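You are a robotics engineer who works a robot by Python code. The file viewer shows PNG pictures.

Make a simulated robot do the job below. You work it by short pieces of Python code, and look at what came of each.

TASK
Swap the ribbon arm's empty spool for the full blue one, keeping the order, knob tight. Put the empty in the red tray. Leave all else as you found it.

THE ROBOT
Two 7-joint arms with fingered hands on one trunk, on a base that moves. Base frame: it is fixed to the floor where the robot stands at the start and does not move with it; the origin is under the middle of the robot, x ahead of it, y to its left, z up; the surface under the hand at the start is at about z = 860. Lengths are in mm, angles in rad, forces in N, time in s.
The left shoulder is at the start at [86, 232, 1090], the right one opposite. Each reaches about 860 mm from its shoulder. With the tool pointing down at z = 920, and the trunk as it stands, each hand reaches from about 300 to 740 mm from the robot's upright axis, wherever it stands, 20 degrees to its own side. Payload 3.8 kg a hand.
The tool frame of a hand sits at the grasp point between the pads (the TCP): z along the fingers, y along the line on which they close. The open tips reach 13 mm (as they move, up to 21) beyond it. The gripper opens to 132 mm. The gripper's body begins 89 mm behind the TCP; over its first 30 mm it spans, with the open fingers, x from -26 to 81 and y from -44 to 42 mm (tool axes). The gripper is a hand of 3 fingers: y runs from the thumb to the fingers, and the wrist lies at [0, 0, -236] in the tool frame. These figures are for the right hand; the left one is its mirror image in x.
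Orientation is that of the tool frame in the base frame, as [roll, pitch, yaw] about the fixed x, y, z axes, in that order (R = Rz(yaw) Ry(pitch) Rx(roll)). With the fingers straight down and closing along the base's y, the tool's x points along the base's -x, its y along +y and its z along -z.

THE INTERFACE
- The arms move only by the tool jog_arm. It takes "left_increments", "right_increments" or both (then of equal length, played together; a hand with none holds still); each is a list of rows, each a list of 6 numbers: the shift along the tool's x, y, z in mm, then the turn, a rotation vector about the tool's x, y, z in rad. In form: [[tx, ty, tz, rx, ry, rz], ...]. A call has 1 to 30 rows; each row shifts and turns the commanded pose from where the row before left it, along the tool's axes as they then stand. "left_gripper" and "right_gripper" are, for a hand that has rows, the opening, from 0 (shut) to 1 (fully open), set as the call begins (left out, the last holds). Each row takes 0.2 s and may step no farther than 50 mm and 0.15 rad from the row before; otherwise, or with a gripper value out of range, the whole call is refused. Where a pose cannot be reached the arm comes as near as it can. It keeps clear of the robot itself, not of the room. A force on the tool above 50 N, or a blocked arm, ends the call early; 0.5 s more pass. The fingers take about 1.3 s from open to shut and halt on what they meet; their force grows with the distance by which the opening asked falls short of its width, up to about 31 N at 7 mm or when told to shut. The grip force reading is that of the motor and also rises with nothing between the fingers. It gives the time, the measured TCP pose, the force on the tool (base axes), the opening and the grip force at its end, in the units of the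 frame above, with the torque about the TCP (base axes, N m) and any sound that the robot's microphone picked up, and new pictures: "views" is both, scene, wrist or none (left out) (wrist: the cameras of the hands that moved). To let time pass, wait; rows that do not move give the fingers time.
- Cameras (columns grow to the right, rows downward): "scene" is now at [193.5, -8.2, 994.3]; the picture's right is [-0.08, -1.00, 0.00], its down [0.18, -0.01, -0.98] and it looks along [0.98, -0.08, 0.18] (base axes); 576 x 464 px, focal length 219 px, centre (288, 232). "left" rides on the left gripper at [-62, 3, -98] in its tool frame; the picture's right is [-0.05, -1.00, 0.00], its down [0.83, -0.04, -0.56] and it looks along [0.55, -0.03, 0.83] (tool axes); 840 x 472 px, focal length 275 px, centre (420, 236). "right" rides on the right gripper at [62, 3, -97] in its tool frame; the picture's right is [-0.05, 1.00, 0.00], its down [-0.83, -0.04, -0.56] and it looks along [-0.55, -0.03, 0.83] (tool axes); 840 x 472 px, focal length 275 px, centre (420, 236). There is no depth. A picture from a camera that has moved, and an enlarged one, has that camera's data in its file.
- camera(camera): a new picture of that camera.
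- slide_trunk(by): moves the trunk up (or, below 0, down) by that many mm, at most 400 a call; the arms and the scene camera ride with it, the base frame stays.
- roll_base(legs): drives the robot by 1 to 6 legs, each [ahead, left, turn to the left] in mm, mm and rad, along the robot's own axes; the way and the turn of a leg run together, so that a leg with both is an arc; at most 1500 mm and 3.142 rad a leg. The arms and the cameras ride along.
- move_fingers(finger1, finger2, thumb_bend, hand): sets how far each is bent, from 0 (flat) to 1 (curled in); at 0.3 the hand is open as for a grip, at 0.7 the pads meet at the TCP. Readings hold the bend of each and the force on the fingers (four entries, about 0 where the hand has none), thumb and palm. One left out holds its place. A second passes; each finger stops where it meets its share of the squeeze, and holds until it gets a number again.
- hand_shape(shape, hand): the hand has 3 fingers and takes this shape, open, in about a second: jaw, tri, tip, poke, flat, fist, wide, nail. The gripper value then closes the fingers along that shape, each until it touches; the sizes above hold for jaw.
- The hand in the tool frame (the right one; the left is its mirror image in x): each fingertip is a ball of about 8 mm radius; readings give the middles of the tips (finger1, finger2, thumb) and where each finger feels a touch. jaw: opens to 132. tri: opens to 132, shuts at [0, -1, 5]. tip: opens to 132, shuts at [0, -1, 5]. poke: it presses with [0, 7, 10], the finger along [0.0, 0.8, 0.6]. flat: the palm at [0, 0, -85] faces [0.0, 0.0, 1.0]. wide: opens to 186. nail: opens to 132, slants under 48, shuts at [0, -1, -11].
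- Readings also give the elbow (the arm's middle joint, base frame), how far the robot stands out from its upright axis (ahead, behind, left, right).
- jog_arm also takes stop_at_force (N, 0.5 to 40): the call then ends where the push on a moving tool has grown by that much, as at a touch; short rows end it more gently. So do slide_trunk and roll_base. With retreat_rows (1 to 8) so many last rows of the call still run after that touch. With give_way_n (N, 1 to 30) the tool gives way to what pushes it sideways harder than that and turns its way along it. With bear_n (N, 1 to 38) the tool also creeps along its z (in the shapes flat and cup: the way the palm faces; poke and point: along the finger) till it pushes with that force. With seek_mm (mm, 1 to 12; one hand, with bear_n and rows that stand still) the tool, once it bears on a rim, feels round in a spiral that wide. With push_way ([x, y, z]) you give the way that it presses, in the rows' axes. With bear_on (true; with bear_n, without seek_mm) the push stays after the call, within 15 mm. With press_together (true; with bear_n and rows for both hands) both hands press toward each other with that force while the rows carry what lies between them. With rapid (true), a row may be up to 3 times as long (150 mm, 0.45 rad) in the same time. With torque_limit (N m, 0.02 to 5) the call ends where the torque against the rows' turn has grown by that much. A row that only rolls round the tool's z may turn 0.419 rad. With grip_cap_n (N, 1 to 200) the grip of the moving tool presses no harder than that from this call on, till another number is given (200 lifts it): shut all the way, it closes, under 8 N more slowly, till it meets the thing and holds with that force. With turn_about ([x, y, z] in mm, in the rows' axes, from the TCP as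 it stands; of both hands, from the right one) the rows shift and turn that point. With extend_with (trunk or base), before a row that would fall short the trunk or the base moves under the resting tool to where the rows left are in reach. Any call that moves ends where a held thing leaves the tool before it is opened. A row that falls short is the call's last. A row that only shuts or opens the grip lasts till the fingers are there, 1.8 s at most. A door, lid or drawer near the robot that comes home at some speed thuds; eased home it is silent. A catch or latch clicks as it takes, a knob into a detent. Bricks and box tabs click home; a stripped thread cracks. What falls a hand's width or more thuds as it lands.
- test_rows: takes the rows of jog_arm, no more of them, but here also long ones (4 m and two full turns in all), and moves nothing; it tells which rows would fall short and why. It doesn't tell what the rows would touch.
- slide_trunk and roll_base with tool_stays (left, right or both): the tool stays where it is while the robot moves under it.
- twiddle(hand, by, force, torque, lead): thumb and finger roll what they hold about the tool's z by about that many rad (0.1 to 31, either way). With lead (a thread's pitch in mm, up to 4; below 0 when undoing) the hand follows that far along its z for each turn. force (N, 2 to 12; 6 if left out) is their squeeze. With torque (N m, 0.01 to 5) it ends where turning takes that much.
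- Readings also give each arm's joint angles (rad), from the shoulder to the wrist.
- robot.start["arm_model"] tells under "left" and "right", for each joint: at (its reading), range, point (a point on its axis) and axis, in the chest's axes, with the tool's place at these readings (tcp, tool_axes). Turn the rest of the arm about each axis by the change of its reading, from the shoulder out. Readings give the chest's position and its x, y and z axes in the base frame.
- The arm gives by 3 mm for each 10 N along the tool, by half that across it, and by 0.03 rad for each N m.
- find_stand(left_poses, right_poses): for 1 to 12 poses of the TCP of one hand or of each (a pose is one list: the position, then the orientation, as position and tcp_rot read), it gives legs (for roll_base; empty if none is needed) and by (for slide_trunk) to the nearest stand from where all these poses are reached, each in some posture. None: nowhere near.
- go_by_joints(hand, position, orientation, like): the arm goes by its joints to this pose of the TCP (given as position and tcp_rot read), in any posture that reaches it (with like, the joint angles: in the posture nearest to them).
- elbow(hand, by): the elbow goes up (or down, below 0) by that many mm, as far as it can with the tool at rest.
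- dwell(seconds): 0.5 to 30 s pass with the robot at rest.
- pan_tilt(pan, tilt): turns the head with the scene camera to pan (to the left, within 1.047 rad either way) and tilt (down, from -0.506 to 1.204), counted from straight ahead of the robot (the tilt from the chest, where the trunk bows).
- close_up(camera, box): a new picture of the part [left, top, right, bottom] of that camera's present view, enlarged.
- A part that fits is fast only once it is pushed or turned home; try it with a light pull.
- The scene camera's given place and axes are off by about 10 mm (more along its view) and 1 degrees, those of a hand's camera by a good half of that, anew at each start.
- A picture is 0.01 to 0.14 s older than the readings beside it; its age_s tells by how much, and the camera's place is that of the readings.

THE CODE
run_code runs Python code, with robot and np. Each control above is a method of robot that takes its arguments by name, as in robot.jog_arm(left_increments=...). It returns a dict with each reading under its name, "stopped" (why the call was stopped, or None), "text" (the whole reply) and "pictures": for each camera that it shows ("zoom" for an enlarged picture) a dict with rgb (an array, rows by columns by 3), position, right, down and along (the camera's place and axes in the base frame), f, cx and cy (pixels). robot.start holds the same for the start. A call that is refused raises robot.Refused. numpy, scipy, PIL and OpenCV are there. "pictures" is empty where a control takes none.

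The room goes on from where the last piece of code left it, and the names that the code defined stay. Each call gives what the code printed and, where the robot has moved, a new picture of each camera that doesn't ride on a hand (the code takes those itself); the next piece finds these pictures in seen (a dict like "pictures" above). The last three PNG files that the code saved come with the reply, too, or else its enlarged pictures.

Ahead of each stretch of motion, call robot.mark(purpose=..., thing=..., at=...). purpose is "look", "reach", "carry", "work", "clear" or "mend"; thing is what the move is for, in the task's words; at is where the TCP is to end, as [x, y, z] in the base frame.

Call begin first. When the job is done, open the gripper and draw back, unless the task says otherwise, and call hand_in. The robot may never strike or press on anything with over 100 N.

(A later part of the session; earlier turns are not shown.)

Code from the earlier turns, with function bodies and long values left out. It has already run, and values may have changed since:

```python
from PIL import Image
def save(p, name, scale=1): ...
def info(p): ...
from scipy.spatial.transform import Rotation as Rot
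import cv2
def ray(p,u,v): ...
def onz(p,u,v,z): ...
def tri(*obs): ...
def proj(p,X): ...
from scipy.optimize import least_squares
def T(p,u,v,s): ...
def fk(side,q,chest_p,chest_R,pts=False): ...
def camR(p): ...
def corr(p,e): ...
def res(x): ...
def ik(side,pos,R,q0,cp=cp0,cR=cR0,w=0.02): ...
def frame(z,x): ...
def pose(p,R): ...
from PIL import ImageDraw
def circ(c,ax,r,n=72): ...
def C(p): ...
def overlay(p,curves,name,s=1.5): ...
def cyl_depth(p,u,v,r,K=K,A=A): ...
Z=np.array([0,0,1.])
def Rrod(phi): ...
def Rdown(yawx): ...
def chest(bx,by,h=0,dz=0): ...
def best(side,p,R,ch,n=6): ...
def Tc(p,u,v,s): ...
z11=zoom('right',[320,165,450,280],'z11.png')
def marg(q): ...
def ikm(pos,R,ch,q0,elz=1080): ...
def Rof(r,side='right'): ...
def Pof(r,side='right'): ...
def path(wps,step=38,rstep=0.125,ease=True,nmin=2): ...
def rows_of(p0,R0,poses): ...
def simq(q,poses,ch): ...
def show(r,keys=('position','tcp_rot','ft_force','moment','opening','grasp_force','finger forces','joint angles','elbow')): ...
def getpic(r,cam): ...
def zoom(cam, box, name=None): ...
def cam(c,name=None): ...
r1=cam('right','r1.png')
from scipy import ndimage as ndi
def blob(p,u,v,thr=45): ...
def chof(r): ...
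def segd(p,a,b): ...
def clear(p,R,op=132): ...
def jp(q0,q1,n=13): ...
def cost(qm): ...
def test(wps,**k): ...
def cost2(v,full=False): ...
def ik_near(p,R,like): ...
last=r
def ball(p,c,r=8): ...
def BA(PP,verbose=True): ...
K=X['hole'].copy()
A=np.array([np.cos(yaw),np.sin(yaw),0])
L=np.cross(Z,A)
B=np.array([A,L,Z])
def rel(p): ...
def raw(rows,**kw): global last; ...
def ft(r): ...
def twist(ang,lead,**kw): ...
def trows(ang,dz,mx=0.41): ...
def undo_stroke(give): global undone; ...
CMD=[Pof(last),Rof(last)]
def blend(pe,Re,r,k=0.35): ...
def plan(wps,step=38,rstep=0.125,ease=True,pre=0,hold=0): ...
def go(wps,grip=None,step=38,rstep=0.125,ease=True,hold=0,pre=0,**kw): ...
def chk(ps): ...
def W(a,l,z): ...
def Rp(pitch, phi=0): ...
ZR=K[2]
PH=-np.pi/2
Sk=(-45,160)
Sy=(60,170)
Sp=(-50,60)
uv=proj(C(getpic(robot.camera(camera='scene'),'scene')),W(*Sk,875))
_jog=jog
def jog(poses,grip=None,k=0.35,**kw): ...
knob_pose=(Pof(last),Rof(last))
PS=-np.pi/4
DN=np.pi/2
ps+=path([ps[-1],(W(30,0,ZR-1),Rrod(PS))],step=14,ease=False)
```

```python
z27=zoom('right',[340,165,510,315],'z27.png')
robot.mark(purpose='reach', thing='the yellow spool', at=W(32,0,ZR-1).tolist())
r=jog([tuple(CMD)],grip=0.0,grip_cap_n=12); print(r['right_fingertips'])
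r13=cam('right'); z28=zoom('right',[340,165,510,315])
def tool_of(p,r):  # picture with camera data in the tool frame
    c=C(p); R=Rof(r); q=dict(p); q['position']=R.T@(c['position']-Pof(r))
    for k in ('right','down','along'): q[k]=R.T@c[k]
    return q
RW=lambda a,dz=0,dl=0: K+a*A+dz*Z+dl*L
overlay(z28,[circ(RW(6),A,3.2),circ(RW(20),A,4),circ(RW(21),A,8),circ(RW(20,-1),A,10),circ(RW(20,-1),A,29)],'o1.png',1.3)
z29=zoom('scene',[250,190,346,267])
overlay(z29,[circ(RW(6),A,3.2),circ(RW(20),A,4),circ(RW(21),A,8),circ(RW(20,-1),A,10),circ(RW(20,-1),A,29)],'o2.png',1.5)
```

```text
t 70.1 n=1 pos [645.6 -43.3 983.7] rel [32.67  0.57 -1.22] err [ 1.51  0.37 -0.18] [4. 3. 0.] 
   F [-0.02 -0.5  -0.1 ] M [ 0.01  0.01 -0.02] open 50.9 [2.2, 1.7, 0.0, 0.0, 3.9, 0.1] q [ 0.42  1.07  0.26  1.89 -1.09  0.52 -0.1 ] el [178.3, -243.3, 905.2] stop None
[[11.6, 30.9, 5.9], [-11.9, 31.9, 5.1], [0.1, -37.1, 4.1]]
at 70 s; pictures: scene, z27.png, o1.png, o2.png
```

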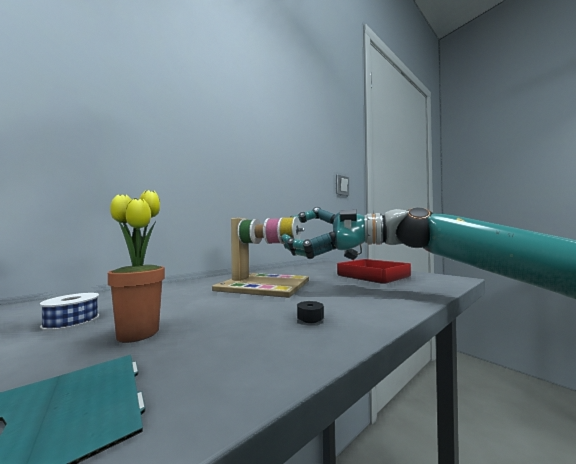

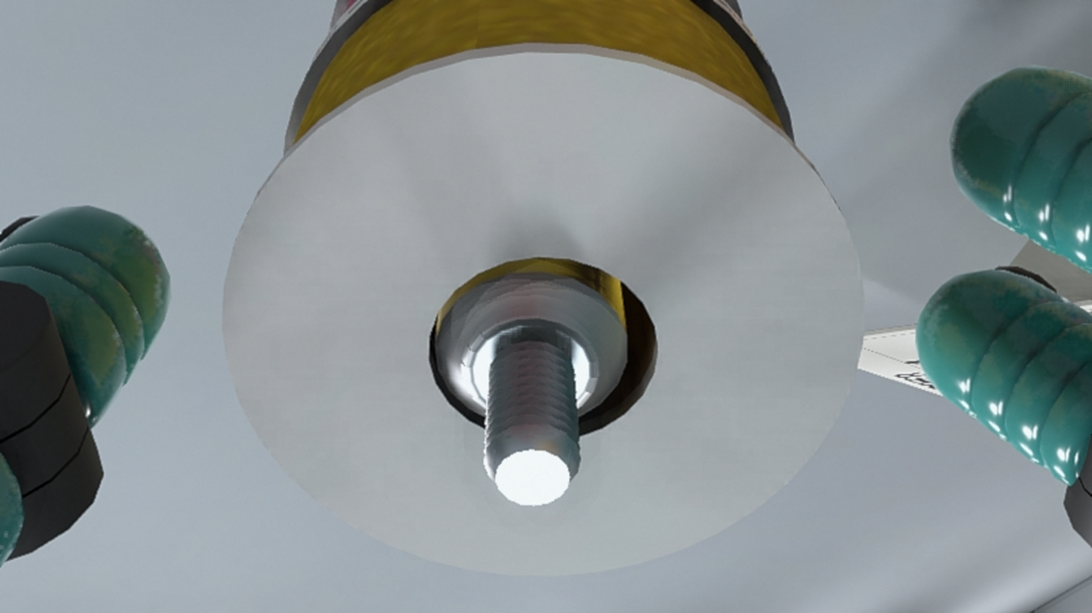

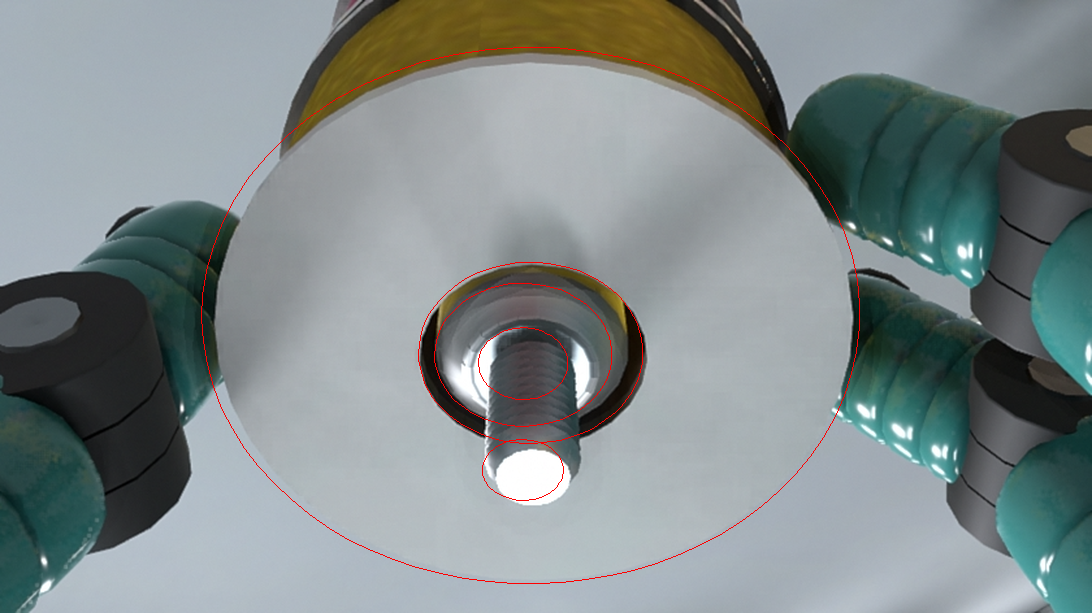

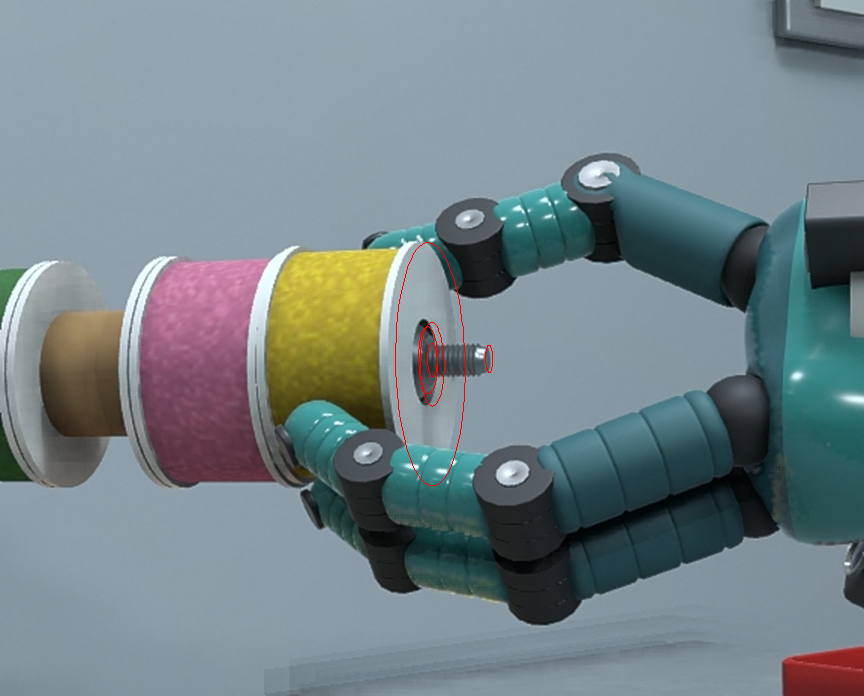

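```python
def off_path(spot,zdown,phi=PS,a_clear=-22,via=None):
    c=rel(CMD[0])
    ps=[tuple(CMD)]+path([tuple(CMD),(W(a_clear,c[1],CMD[0][2]),Rrod(phi))],step=16,ease=False)
    wp=via if via is not None else [(W(-45,20,ZR),Rp(0.2,phi)),(W(spot[0]*0.6-20,spot[1]*0.85,950),Rp(1.3,phi))]
    ps+=path([ps[-1]]+wp+[(W(*spot,zdown+22),Rp(DN,phi)),(W(*spot,zdown+5),Rp(DN,phi))])
    return ps
ps=off_path(Sy,881)
for p,R in ps: print(rel(p), end=' ')
if chk(ps):
    robot.mark(purpose='carry', thing='the yellow spool: park it on the table', at=W(*Sy,881).tolist())
    r=jog(ps); print(r['right_grasp_force'],r['right_fingertips'])
    r14=cam('right','r14.png')
```

```text
[31.69  0.33 -1.11] [18.27  0.33 -1.11] [ 4.84  0.33 -1.11] [-8.58  0.33 -1.11] [-22.     0.33  -1.11] [-29.33   6.42  -0.59] [-43.27  18.41  -0.02] [-47.63  24.57  -0.24] [-48.04  33.39  -1.27] [-45.36  44.82  -3.12] [-40.06  58.3   -5.77] [-32.6   73.25  -9.23] [-23.45  89.1  -13.46] [-13.08 105.29 -18.48] [ -1.95 121.23 -24.27] [  9.47 136.37 -30.81] [ 23.11 150.63 -39.44] [ 47.96 164.5  -58.82] [ 60.   170.   -86.38] [ 60.   170.   -98.92] 20 every row is in reach
t 75.3 n=20 pos [559.1 101.9 885.2] rel [ 58.14 167.65 -99.72] err [-1.86 -2.35 -0.8 ] [-1.  6.  1.] 
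   F [-0.15  0.13  0.  ] M [-0.01 -0.02  0.01] open 50.1 [5.9, 5.9, 0.1, 0.0, 11.1, 0.0] q [ 1.7   1.09 -0.94  1.85 -1.57  1.77  1.23] el [412.1, -148.4, 1063.4] stop None
11.9 [[11.9, 30.7, 4.9], [-11.9, 31.9, 5.1], [0.1, -36.0, 3.6]]
at 75 s; pictures: scene, r14.png
```

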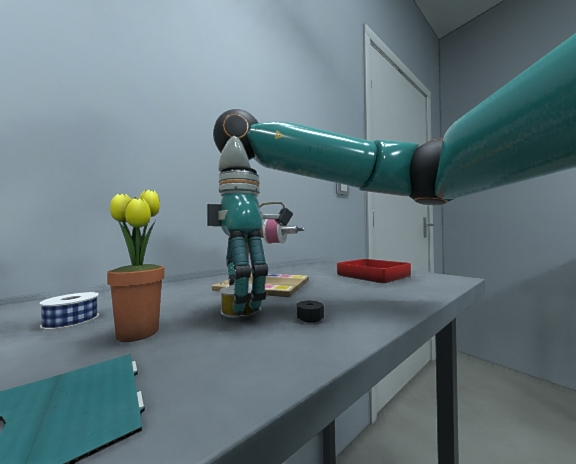

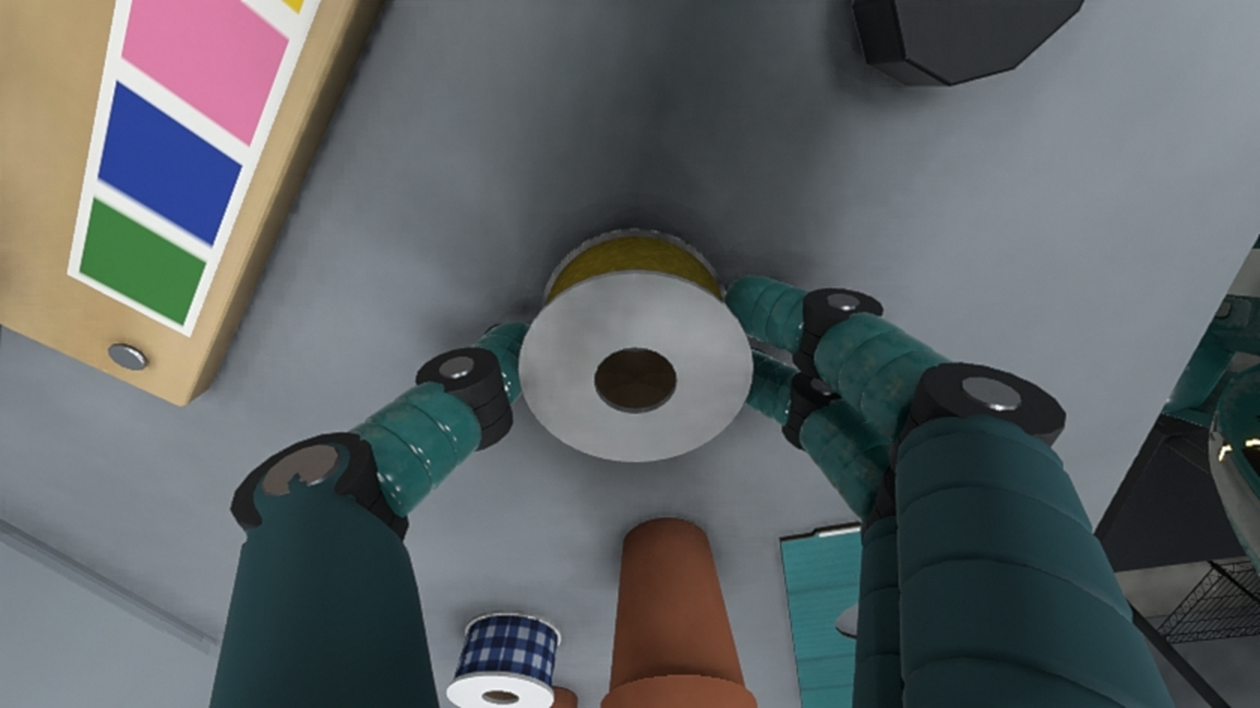

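```python
zy=zoom('right',[335,145,515,315])
ry=last
def lower(dmax=11):
    return go([(CMD[0]-dmax*Z,CMD[1])],step=1.8,ease=False,stop_at_force=2.5)
r=lower(); yel_pose=(Pof(r),Rof(r))
def to_rod(a,dz=-1,phi=PS,step=16):
    c=rel(CMD[0]); z=CMD[0][2]
    ps=path([tuple(CMD),(W(c[0],c[1],z+30),CMD[1]),(W(c[0]*0.6-20,c[1]*0.85,955),Rp(1.3,phi)),(W(-35,15,ZR),Rp(0.17,phi)),(W(-8,0,ZR+dz),Rrod(phi))],ease=False)
    ps+=path([ps[-1],(W(a,0,ZR+dz),Rrod(phi))],step=step,ease=True)[1:]
    return ps
if r['stopped']:
    ps=[tuple(CMD)]+to_rod(63,step=22)
    if chk(ps):
        robot.mark(purpose='clear', thing='the yellow spool', at=(CMD[0]+30*Z).tolist())
        r=jog(ps[:1],grip=0.6,k=0)
        r15=cam('right','r15.png'); ry2=last
        robot.mark(purpose='reach', thing='the pink spool', at=W(63,0,ZR-1).tolist())
        r=jog(ps[1:])
        r16=cam('right','r16.png')
        z30=zoom('scene',[240,190,336,267],'z30.png')
```

```text
t 76.8 n=7 pos [557.7 104.6 880.1] rel [  58.77  170.63 -104.82] err [-0.58  1.45  5.38] [-1.  1.  0.] 
   F [-1.03  0.33  1.8 ] M [ 0.04 -0.01  0.02] open 50.1 [6.2, 6.2, 0.0, 0.0, 11.5, 0.1] q [ 1.69  1.08 -0.94  1.86 -1.58  1.76  1.24] el [408.9, -148.4, 1061.2] stop stopped in row 5 (right hand): the force on the tool changed by as much as was asked; the commanded pose now lies on the row's line, as far along as the tool got
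  > stopped in row 5 (right hand): the force on the tool changed by as much as was asked; the commanded pose now lies on the row's line, as far along as the tool got
19 every row is in reach
t 78.0 n=1 pos [557.7 104.7 879.8] rel [  58.83  170.71 -105.12] err [-0.31  1.02 -0.3 ] [-0.  1.  0.] 
   F [ 0.15  0.65 -0.9 ] M [-0.02  0.   -0.02] open 77.5 [0.0, 0.1, 0.1, 0.1, 0.0, 0.0] q [ 1.69  1.08 -0.94  1.86 -1.58  1.76  1.24] el [408.9, -148.4, 1061.2] stop None
t 82.1 n=18 pos [668.9 -24.1 984.7] rel [62.86  0.59 -0.22] err [-0.14  0.59  0.78] [ 2. -3.  1.] 
   F [ 0.51 -0.16 -0.2 ] M [-0.01 -0.01  0.01] open 77.8 [0.1, 0.1, 0.1, 0.1, 0.0, 0.0] q [ 2.18  1.73 -2.26  1.88  1.33  0.68 -2.06] el [256.4, -252.5, 1159.5] stop None
at 82 s; pictures: scene, r15.png, r16.png, z30.png
```

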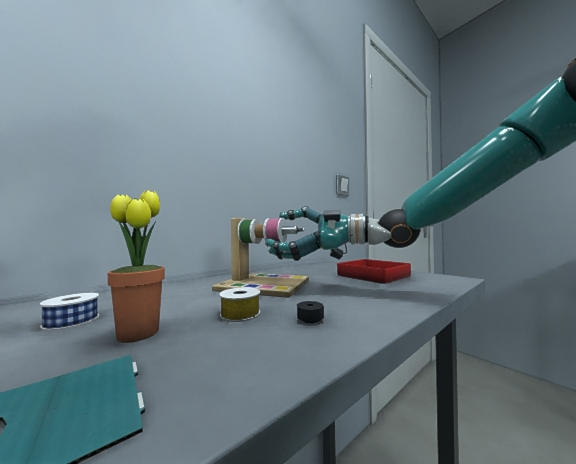

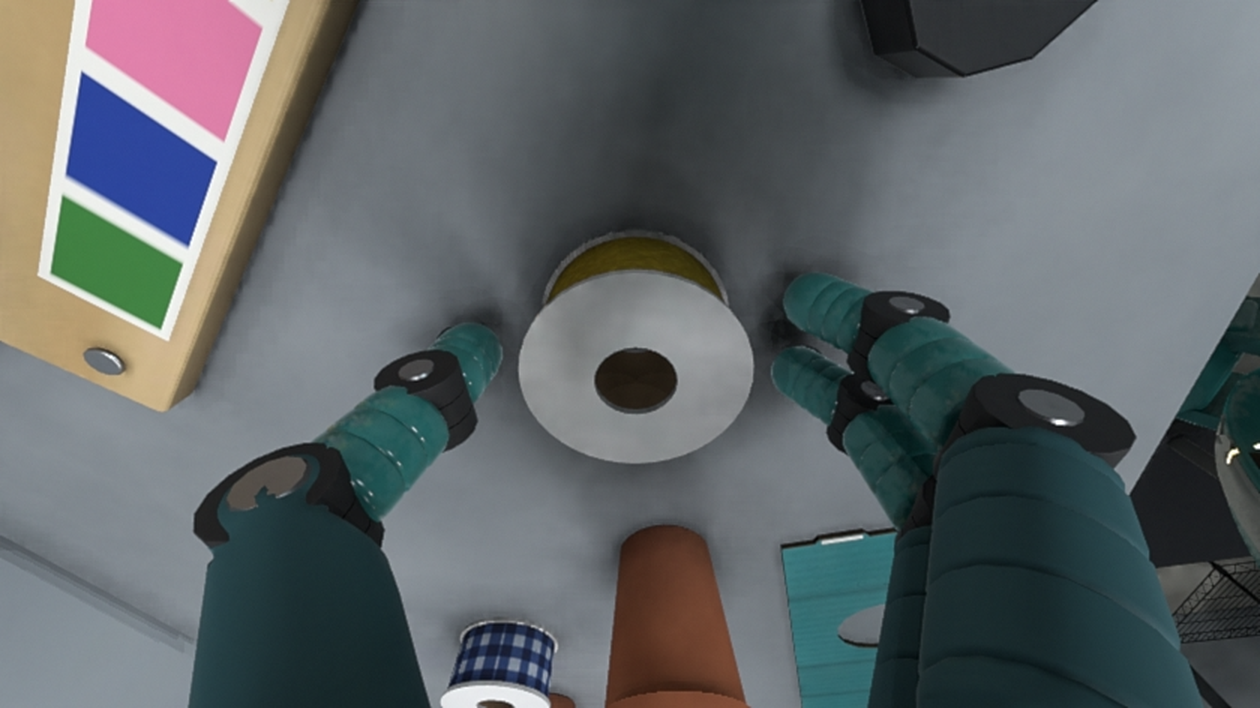

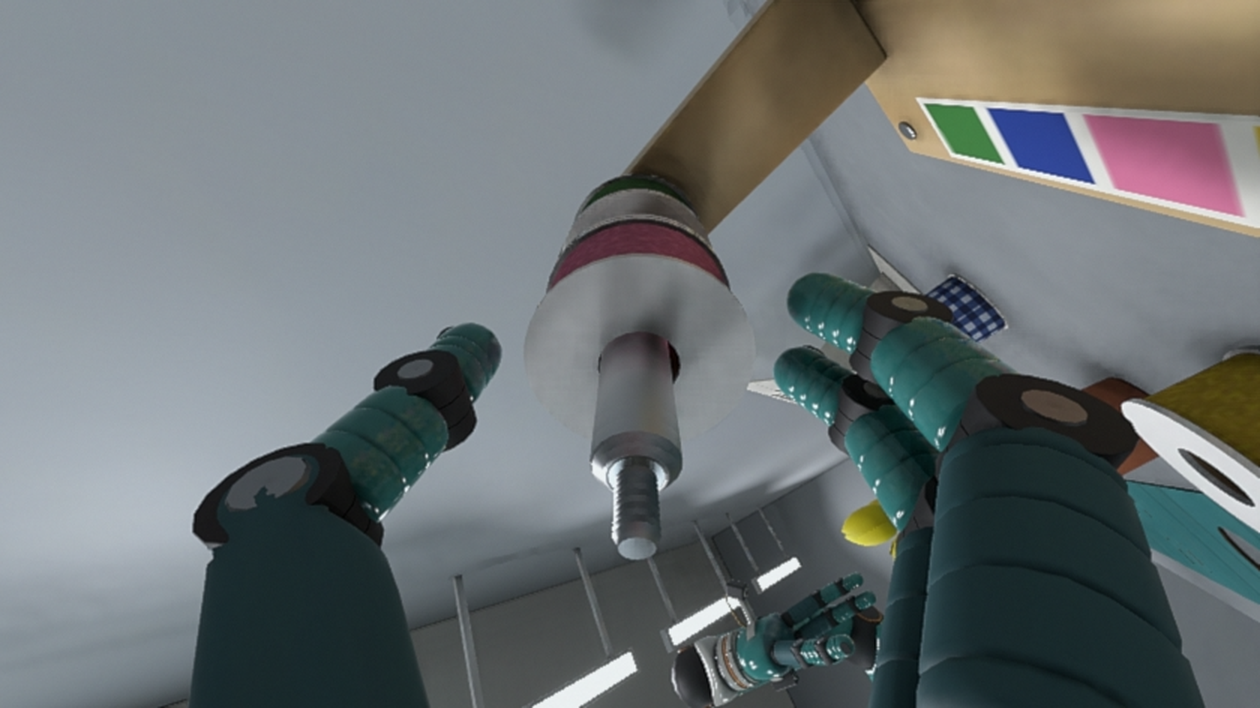

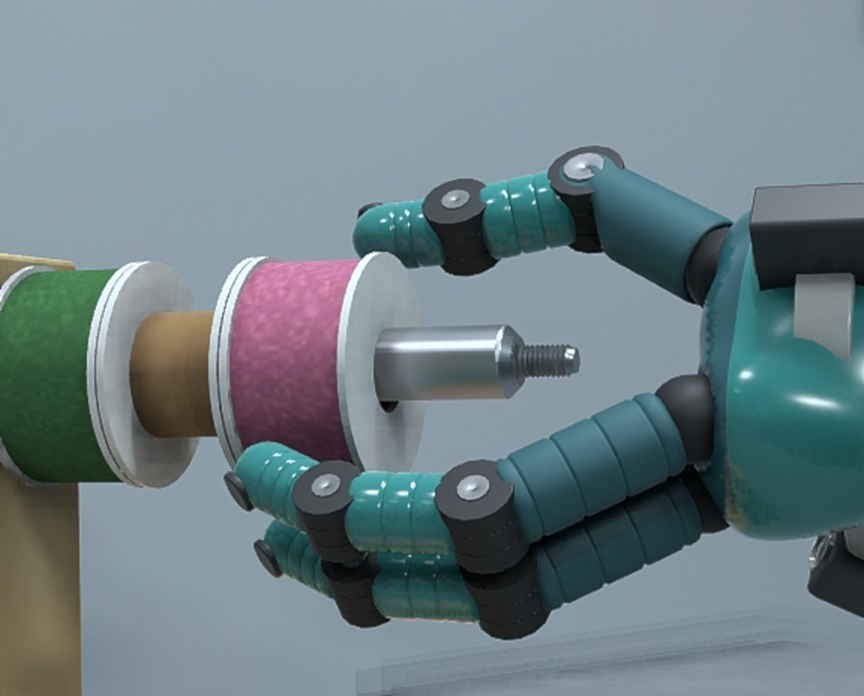

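```python
r=jog([tuple(CMD)]*2,grip=0.0,grip_cap_n=12); print(r['right_fingertips'])
z31=zoom('right',[335,145,515,385],'z31.png'); rp0=last
ps=off_path(Sp,884,via=[(W(-48,8,ZR),Rp(0.2,PS)),(W(-58,48,945),Rp(1.3,PS))])
if chk(ps) and r['right_opening']>45:
    robot.mark(purpose='carry', thing='the pink spool: park it on the table', at=W(*Sp,884).tolist())
    r=jog(ps); print(r['right_grasp_force'],r['right_fingertips'])
    zp=zoom('right',[335,145,515,315],'zp.png'); rp=last
    if not r['stopped']:
        r=lower(); pink_pose=(Pof(r),Rof(r))
```

```text
t 84.2 n=2 pos [668.7 -24.2 985. ] rel [62.64  0.64  0.08] err [-0.31  0.43  0.8 ] [ 0. -2. -1.] 
   F [ 0.31 -0.25  1.  ] M [ 0.01 -0.03  0.01] open 49.6 [5.5, 5.1, 0.1, 0.0, 11.6, 0.0] q [ 2.18  1.73 -2.26  1.88  1.33  0.68 -2.06] el [257.5, -253.3, 1163.7] stop None
[[12.3, 34.2, 5.5], [-11.9, 31.5, 4.9], [0.5, -34.2, 3.8]]
22 every row is in reach
t 89.1 n=22 pos [543.6 -50.9 887.8] rel [-50.92  59.51 -97.12] err [-0.92 -0.49 -1.2 ] [-5. -6. -2.] 
   F [ 0.5 -0.8 -1. ] M [ 0.01 -0.01  0.01] open 49.8 [5.9, 5.8, 0.0, 0.0, 10.5, 0.1] q [-0.27  2.49  0.48  1.76 -0.9   1.04  0.59] el [296.5, -155.8, 1259.2] stop None
12.2 [[11.9, 32.2, 5.6], [-11.9, 31.5, 4.9], [0.5, -34.2, 3.8]]
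t 90.7 n=7 pos [544.3 -50.3 882.7] rel [ -50.     59.53 -102.22] err [ 0.32 -0.3   5.12] [-2. -5. -2.] 
   F [-0.56 -0.05  0.6 ] M [-0.01  0.01 -0.03] open 49.8 [6.2, 6.1, 0.0, 0.1, 11.1, 0.0] q [-0.35  2.44  0.61  1.76 -0.99  1.09  0.65] el [301.0, -172.4, 1240.7] stop stopped in row 5 (right hand): the force on the tool changed by as much as was asked; the commanded pose now lies on the row's line, as far along as the tool got
  > stopped in row 5 (right hand): the force on the tool changed by as much as was asked; the commanded pose now lies on the row's line, as far along as the tool got
at 91 s; pictures: scene, z31.png, zp.png
```

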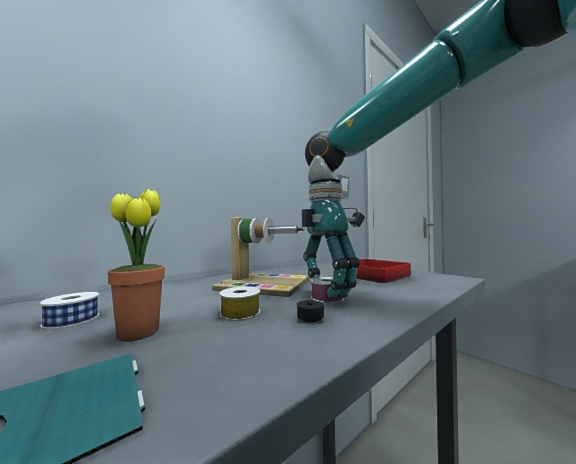

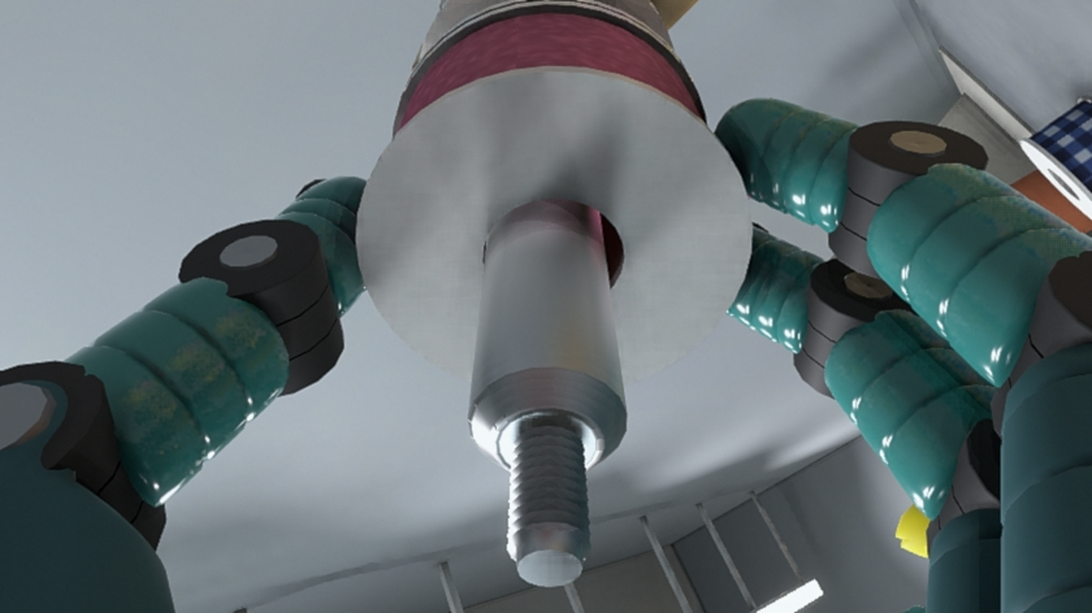

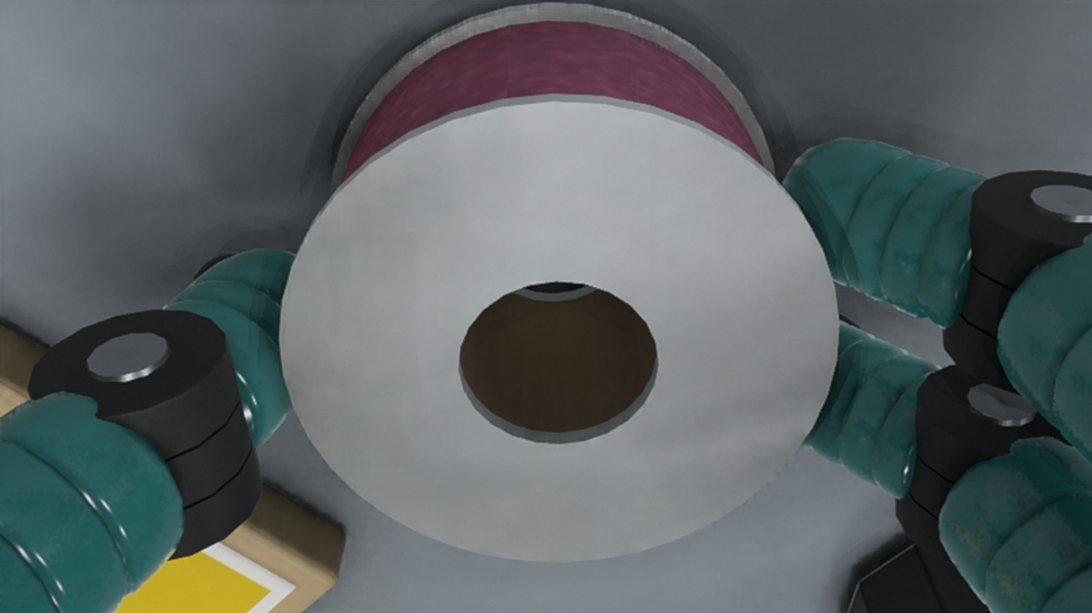

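```python
def hand_sph(op,held=None):
    t=op/2+8; j2=t+9.5; j1=55+(op-29)*0.225; S=[]
    for x,s in ((12,1),(-12,1),(0,-1)):
        S+=[([x,s*t,5],9),([x,s*j2,-14],12),([x,s*(j1+j2)/2,-30],11),([x,s*j1,-46],14),([x,s*(j1+34)/2,-68],13)]
    S+=[([0,15,-112],31),([0,-15,-112],31),([68,3,-106],20),([-38,0,-115],18),([0,0,-170],36),([0,0,-236],46)]
    return np.array([s[0] for s in S],float),np.array([s[1] for s in S],float)
def dcyl(P_,c0,c1,r):
    ax=(c1-c0); h=np.linalg.norm(ax); ax=ax/h; t=(P_-c0)@ax; rad=np.linalg.norm(P_-c0-np.outer(t,ax),axis=1)
    da=np.maximum(-t,t-h); dr=rad-r
    return np.where((da<0)&(dr<0),np.maximum(da,dr),np.hypot(np.maximum(da,0),np.maximum(dr,0)))
def vc(x,y,z0,z1,r): return (np.array([x,y,z0],float),np.array([x,y,z1],float),r)
OBS={'stud':(RW(6),RW(20),4),'rod':(RW(20),RW(153),8.5),'green':(RW(120,-1.5),RW(153,-1.5),29),'post':vc(*RW(163)[:2],860,1016,24),
 'potN':vc(553,223,860,940,30),'tulN':vc(556,225,940,1034,30),'potF':vc(657,404,860,940,30),'tulF':vc(660,407,940,1034,30),
 'knob':vc(*knob_pose[0][:2],860,880,19),'yellow':vc(*yel_pose[0][:2],860,893,29),'pink':vc(*pink_pose[0][:2],860,893,29),'blue':vc(663,311,860,893,29)}
def clr(ps,op,skip=(),held=False):
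    c,rr=hand_sph(op); out={}
    if held:
        t=np.linspace(0,2*np.pi,12,endpoint=False); ring=np.stack([29*np.cos(t),29*np.sin(t),0*t],1)
        c=np.vstack([c,ring+[0,0,held[0]],ring+[0,0,held[1]]]); rr=np.concatenate([rr,np.zeros(24)])
    full=[]
    for i in range(len(ps)-1):
        for t in (0,0.5):
            full.append((ps[i][0]*(1-t)+ps[i+1][0]*t,ps[i][1]@Rot.from_rotvec(t*Rot.from_matrix(ps[i][1].T@ps[i+1][1]).as_rotvec()).as_matrix()))
    full.append(ps[-1])
    for i,(p,R) in enumerate(full):
        Q=p+c@R.T
        for k,o in OBS.items():
            if k in skip: continue
            d=(dcyl(Q,*o)-rr).min()
            if k not in out or d<out[k][0]: out[k]=(round(float(d)),i/2)
        d=(Q[:,2]-rr).min()-860
        if 'table' not in out or d<out['table'][0]: out['table']=(round(float(d)),i/2)
    print({k:v for k,v in out.items() if v[0]<40}); return out
def to_rod2(wps,a,dz=-1,phi=PS,step=22):
    ps=path([tuple(CMD)]+wps+[(W(-8,0,ZR+dz),Rrod(phi))],ease=False)
    return ps+path([ps[-1],(W(a,0,ZR+dz),Rrod(phi))],step=step,ease=True)[1:]
ps=[tuple(CMD)]+to_rod2([(W(-50,60,912),Rp(DN,PS)),(W(-68,45,945),Rp(1.15,PS)),(W(-45,10,ZR-3),Rp(0.2,PS))],84)
clr(ps,79); chk(ps)
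```

```text
{'stud': (5, 19.0), 'rod': (16, 1.0), 'green': (27, 19.0), 'knob': (36, 0.0), 'pink': (9, 0.0), 'table': (8, 0.0)}
20 every row is in reach
at 91 s; pictures: scene
```

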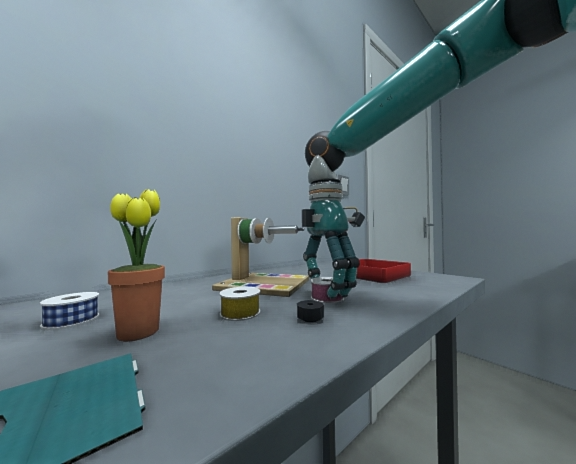

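```python
def steps(ps,op,keys):
    c,rr=hand_sph(op)
    for k in keys: print(k,[int(round((dcyl(p+c@R.T,*OBS[k])-rr).min())) for p,R in ps])
steps(ps,79,['stud','pink'])
ps=[tuple(CMD)]+to_rod2([(W(-52,61,908),Rp(DN-0.08,PS)),(W(-72,52,935),Rp(1.15,PS)),(W(-45,10,ZR-3),Rp(0.2,PS))],84)
steps(ps,74,['stud','pink','knob']); clr(ps,74); chk(ps)
```

```text
stud [30, 10, 8, 20, 30, 34, 37, 37, 38, 38, 39, 41, 42, 40, 35, 34, 40, 30, 11, 5]
pink [9, 17, 23, 28, 31, 31, 31, 31, 31, 32, 34, 33, 32, 28, 22, 22, 26, 37, 48, 52]
stud [31, 15, 20, 35, 42, 44, 44, 42, 41, 41, 41, 41, 38, 32, 32, 38, 30, 11, 5]
pink [7, 13, 21, 26, 28, 28, 28, 29, 30, 34, 35, 34, 29, 22, 23, 27, 38, 48, 52]
knob [37, 45, 54, 63, 69, 74, 79, 85, 90, 96, 99, 101, 100, 95, 96, 100, 106, 115, 118]
{'stud': (5, 18.0), 'rod': (17, 18.0), 'green': (26, 18.0), 'knob': (37, 0.0), 'pink': (5, 0.5), 'table': (8, 0.0)}
19 every row is in reach
at 91 s; pictures: scene
```

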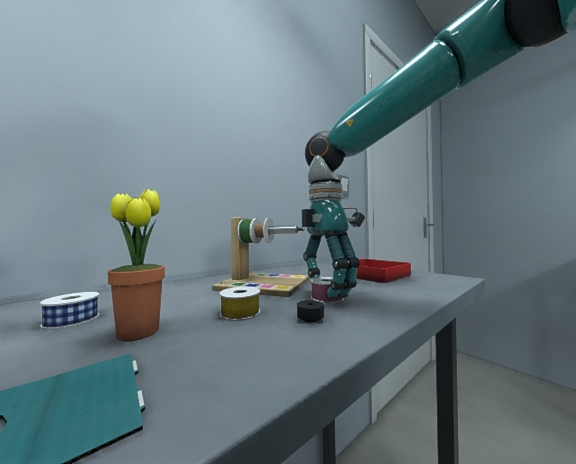

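```python
ps=[tuple(CMD)]+to_rod2([(W(-52,61,908),Rp(DN-0.08,PS)),(W(-72,52,935),Rp(1.15,PS)),(W(-45,10,ZR-3),Rp(0.2,PS))],83.5,step=20)
robot.mark(purpose='clear', thing='the pink spool', at=(CMD[0]+26*Z).tolist())
r=jog(ps[:1],grip=0.58,k=0)
zp2=zoom('right',[335,145,515,315]); rp2=last
robot.mark(purpose='reach', thing='the empty spool', at=W(83.5,0,ZR-1).tolist())
r=jog(ps[1:])
r17=cam('right','r17.png')
z32=zoom('scene',[232,190,328,267],'z32.png')
```

```text
t 91.8 n=1 pos [544.3 -50.4 882.5] rel [ -50.06   59.45 -102.42] err [ 0.15 -0.27 -0.2 ] [-2. -4. -1.] 
   F [ 0.46 -0.38  0.6 ] M [-0.    0.01  0.  ] open 75.8 [0.1, 0.0, 0.0, 0.0, 0.0, 0.1] q [-0.35  2.44  0.61  1.76 -0.99  1.08  0.65] el [301.0, -172.4, 1240.7] stop None
t 95.8 n=18 pos [685.8 -10.6 984.8] rel [84.49  0.28 -0.12] err [0.99 0.28 0.88] [3. 4. 6.] 
   F [-0.54 -0.34  0.  ] M [0.02 0.02 0.  ] open 76.4 [0.0, 0.0, 0.0, 0.0, 0.0, 0.0] q [ 0.62  0.99  0.15  1.82 -1.3   0.55  0.04] el [229.9, -223.2, 887.1] stop None
at 96 s; pictures: scene, r17.png, z32.png
```

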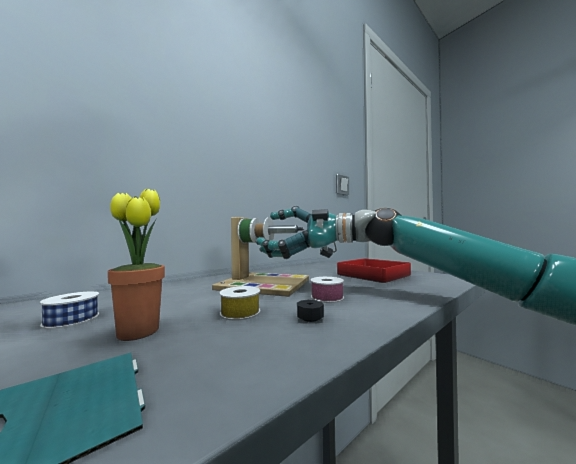

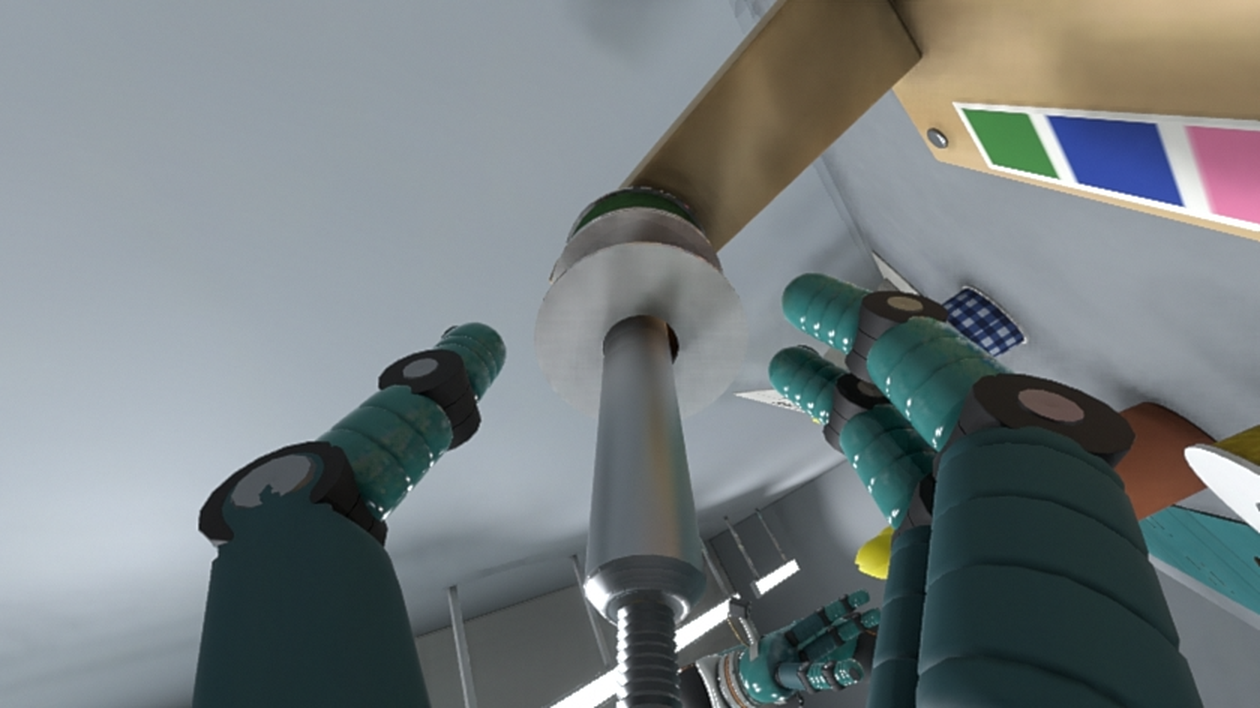

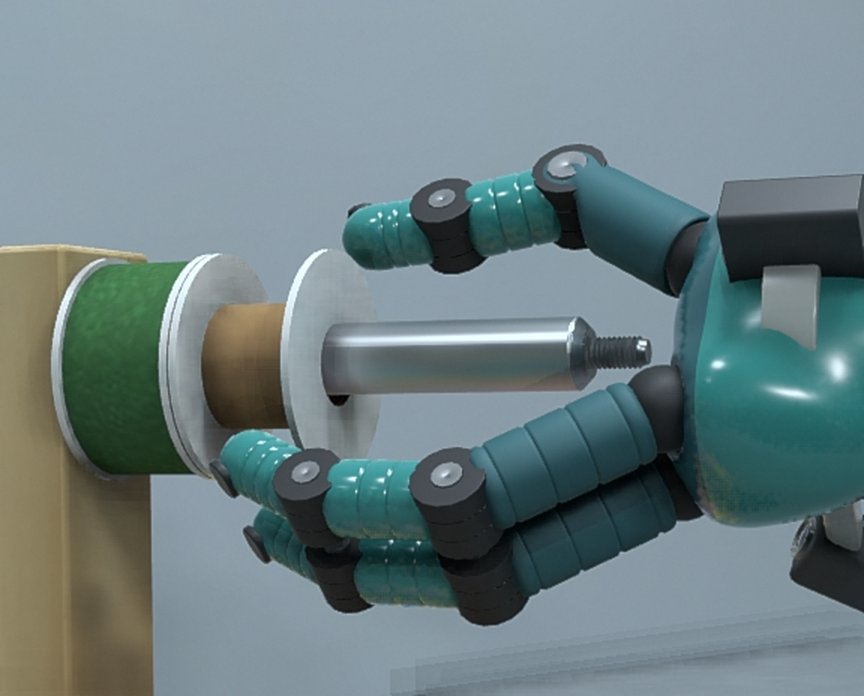

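```python
def fit_circles(p,circs,c0,ax,free_ax=False,win=(7,4,2.5),draw=None,mask=None):
    """circs: [(offset along ax, radius)], picture p already corrected; fits the centre (and the axis)"""
    g=cv2.GaussianBlur(p['rgb'].astype(np.float32),(0,0),1.0); H,Wd=g.shape[:2]
    ax=np.array(ax,float); F=frame(ax,[0.3,0.1,1] if abs(ax[2])<0.9 else [1,0,0]); t=np.linspace(0,2*np.pi,120,endpoint=False)
    def pts(x):
        R=F@Rot.from_rotvec([x[3],x[4],0]).as_matrix()
        return np.vstack([x[:3]+o*R[:,2]+r*(np.outer(np.cos(t),R[:,0])+np.outer(np.sin(t),R[:,1])) for o,r in circs])
    x=np.concatenate([c0,[0,0]])
    for w in win:
        uv=proj(p,pts(x)); u3=uv.reshape(len(circs),-1,2); tg=(np.roll(u3,-1,1)-np.roll(u3,1,1)).reshape(-1,2); n=np.stack([tg[:,1],-tg[:,0]],1); n/=np.linalg.norm(n,axis=1)[:,None]
        s=np.arange(-w,w+0.01,0.25); S=uv[:,None,:]+s[None,:,None]*n[:,None,:]-0.5
        prof=np.stack([ndi.map_coordinates(g[...,c],[S[...,1],S[...,0]],order=1,mode='nearest') for c in range(3)],-1)
        gr=np.linalg.norm(np.gradient(prof,axis=1),axis=2)*4; i=gr.argmax(1); st_=gr.max(1)
        ok=(st_>3)&(i>0)&(i<len(s)-1)&(uv[:,0]>3)&(uv[:,0]<Wd-3)&(uv[:,1]>3)&(uv[:,1]<H-3)
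        if mask is not None: ok&=mask(uv)
        e=uv+s[i][:,None]*n
        f=lambda y: np.concatenate([((proj(p,pts(y))-e)*n).sum(1)[ok],y[3:]/(0.2 if free_ax else 1e-4)])
        so=least_squares(f,x,loss='cauchy',f_scale=0.7); x=so.x
    if draw:
        im=Image.fromarray(p['rgb']).resize((int(Wd*1.3),int(H*1.3)),Image.LANCZOS); d=ImageDraw.Draw(im)
        for a in proj(p,pts(x))*1.3: d.ellipse([a[0]-1,a[1]-1,a[0]+1,a[1]+1],fill=(255,0,0))
        im.save(draw)
    R=F@Rot.from_rotvec([x[3],x[4],0]).as_matrix()
    return x[:3],R[:,2],float(np.median(np.abs(so.fun[:-2]))),int(ok.sum())
for ro in (28.0,28.5,29):
  for rh in (10,10.25):
    print(ro,rh,fit_circles(tool_of(zp2,rp2),[(0,ro),(0,rh)],[0,0,-10],[0,0,1],win=(20,8,3)))
z33=zoom('right',[335,125,515,295]); re0=last
print('empty',fit_circles(tool_of(z33,re0),[(0,28.5)],[0,0.5,2],[0,0,1],win=(20,8,3),draw='o1.png'))
```

```text
28.0 10 (array([  1.56,   0.9 , -11.59]), array([0., 0., 1.]), 0.3549526140468375, 236)
28.0 10.25 (array([  1.51,   0.98, -11.38]), array([0., 0., 1.]), 0.6498750609425088, 217)
28.5 10 (array([  0.67,   0.97, -10.17]), array([0., 0., 1.]), 0.819247626983816, 230)
28.5 10.25 (array([  0.44,   0.9 , -10.01]), array([0., 0., 1.]), 0.33253459738972274, 237)
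29 10 (array([ 0.05,  1.06, -9.01]), array([-0.,  0.,  1.]), 0.5439083272721011, 179)
29 10.25 (array([-0.45,  0.95, -8.71]), array([0., 0., 1.]), 0.7570352763087793, 234)
empty (array([0.82, 1.52, 1.31]), array([-0., -0.,  1.]), 0.8234269270587381, 77)
at 96 s; pictures: o1.png
```

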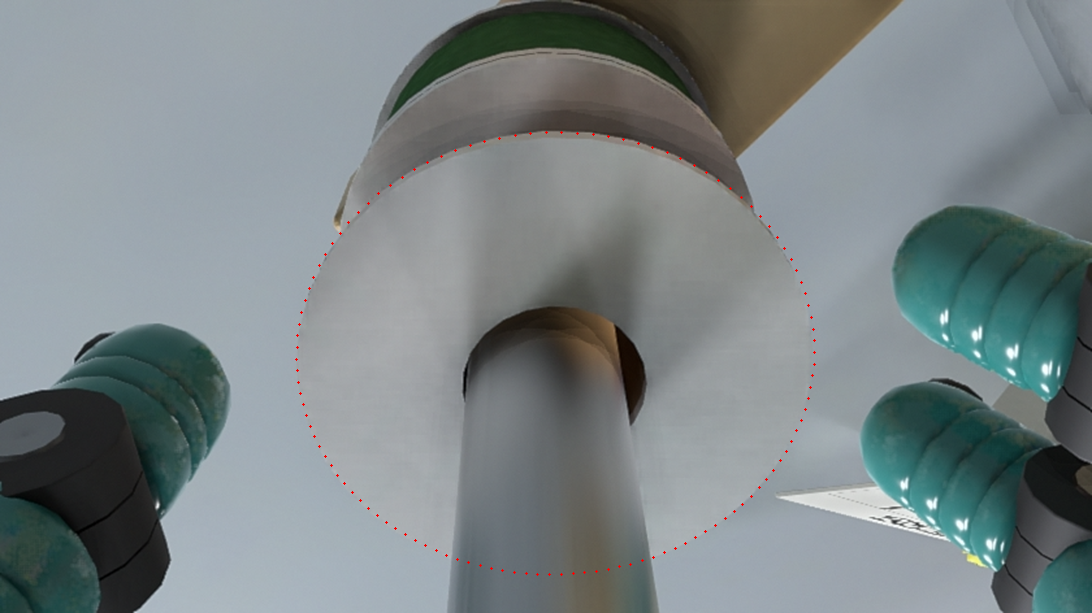

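```python
r=jog([(CMD[0]+0.8*A,CMD[1])]+[(CMD[0]+0.8*A,CMD[1])]*2,grip=0.0,grip_cap_n=10); print(r['right_fingertips'],r['right_grasp_force'])
z34=zoom('right',[335,125,515,295],'z34.png')
print('empty',fit_circles(tool_of(z34,last),[(0,28.5)],[0,0.5,1],[0,0,1],win=(20,8,3)))
z35=zoom('scene',[232,190,328,267],'z35.png')
print('tray',[onz(*Tc(z11,u,v,1.3),892) for u,v in [(270,190),(757,112),(822,503),(408,558)]])
print('tray',[onz(*Tc(r1,u,v,1.5),892) for u,v in [(197,251),(336,227),(285,372)]])
print('tray h',tri(Tc(z11,276,196,1.3),Tc(r1,200,253,1.5)),tri(Tc(z11,750,120,1.3),Tc(r1,334,230,1.5)))
```

```text
t 98.1 n=3 pos [688.3 -10.4 986.2] rel [86.55 -1.16  1.28] err [ 1.9  -1.25  1.97] [-1.  1.  0.] 
   F [ 2.05 -4.28  3.2 ] M [0.04 0.08 0.08] open 33.3 [2.5, 1.9, 0.0, 0.0, 8.7, 0.0] q [ 0.63  1.    0.14  1.81 -1.3   0.54  0.04] el [230.0, -222.8, 890.4] stop None
[[12.3, 22.6, 3.6], [-12.8, 20.9, 3.8], [-0.1, -23.3, 3.4]] 9.3
empty (array([ 0.31,  1.77, -7.07]), array([-0.,  0.,  1.]), 0.6202832851537006, 43)
tray [array([ 569.56, -362.56,  892.  ]), array([ 552.19, -224.57,  892.  ]), array([ 688.  , -208.45,  892.  ]), array([ 705.12, -346.09,  892.  ])]
tray [array([ 565.43, -358.44,  892.  ]), array([ 549.07, -218.81,  892.  ]), array([ 705.18, -345.94,  892.  ])]
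tray h (array([ 570.48, -361.51,  889.14]), [2.2, 2.2]) (array([ 554.7 , -226.25,  887.08]), [1.7, 1.7])
at 98 s; pictures: scene, z34.png, z35.png
```

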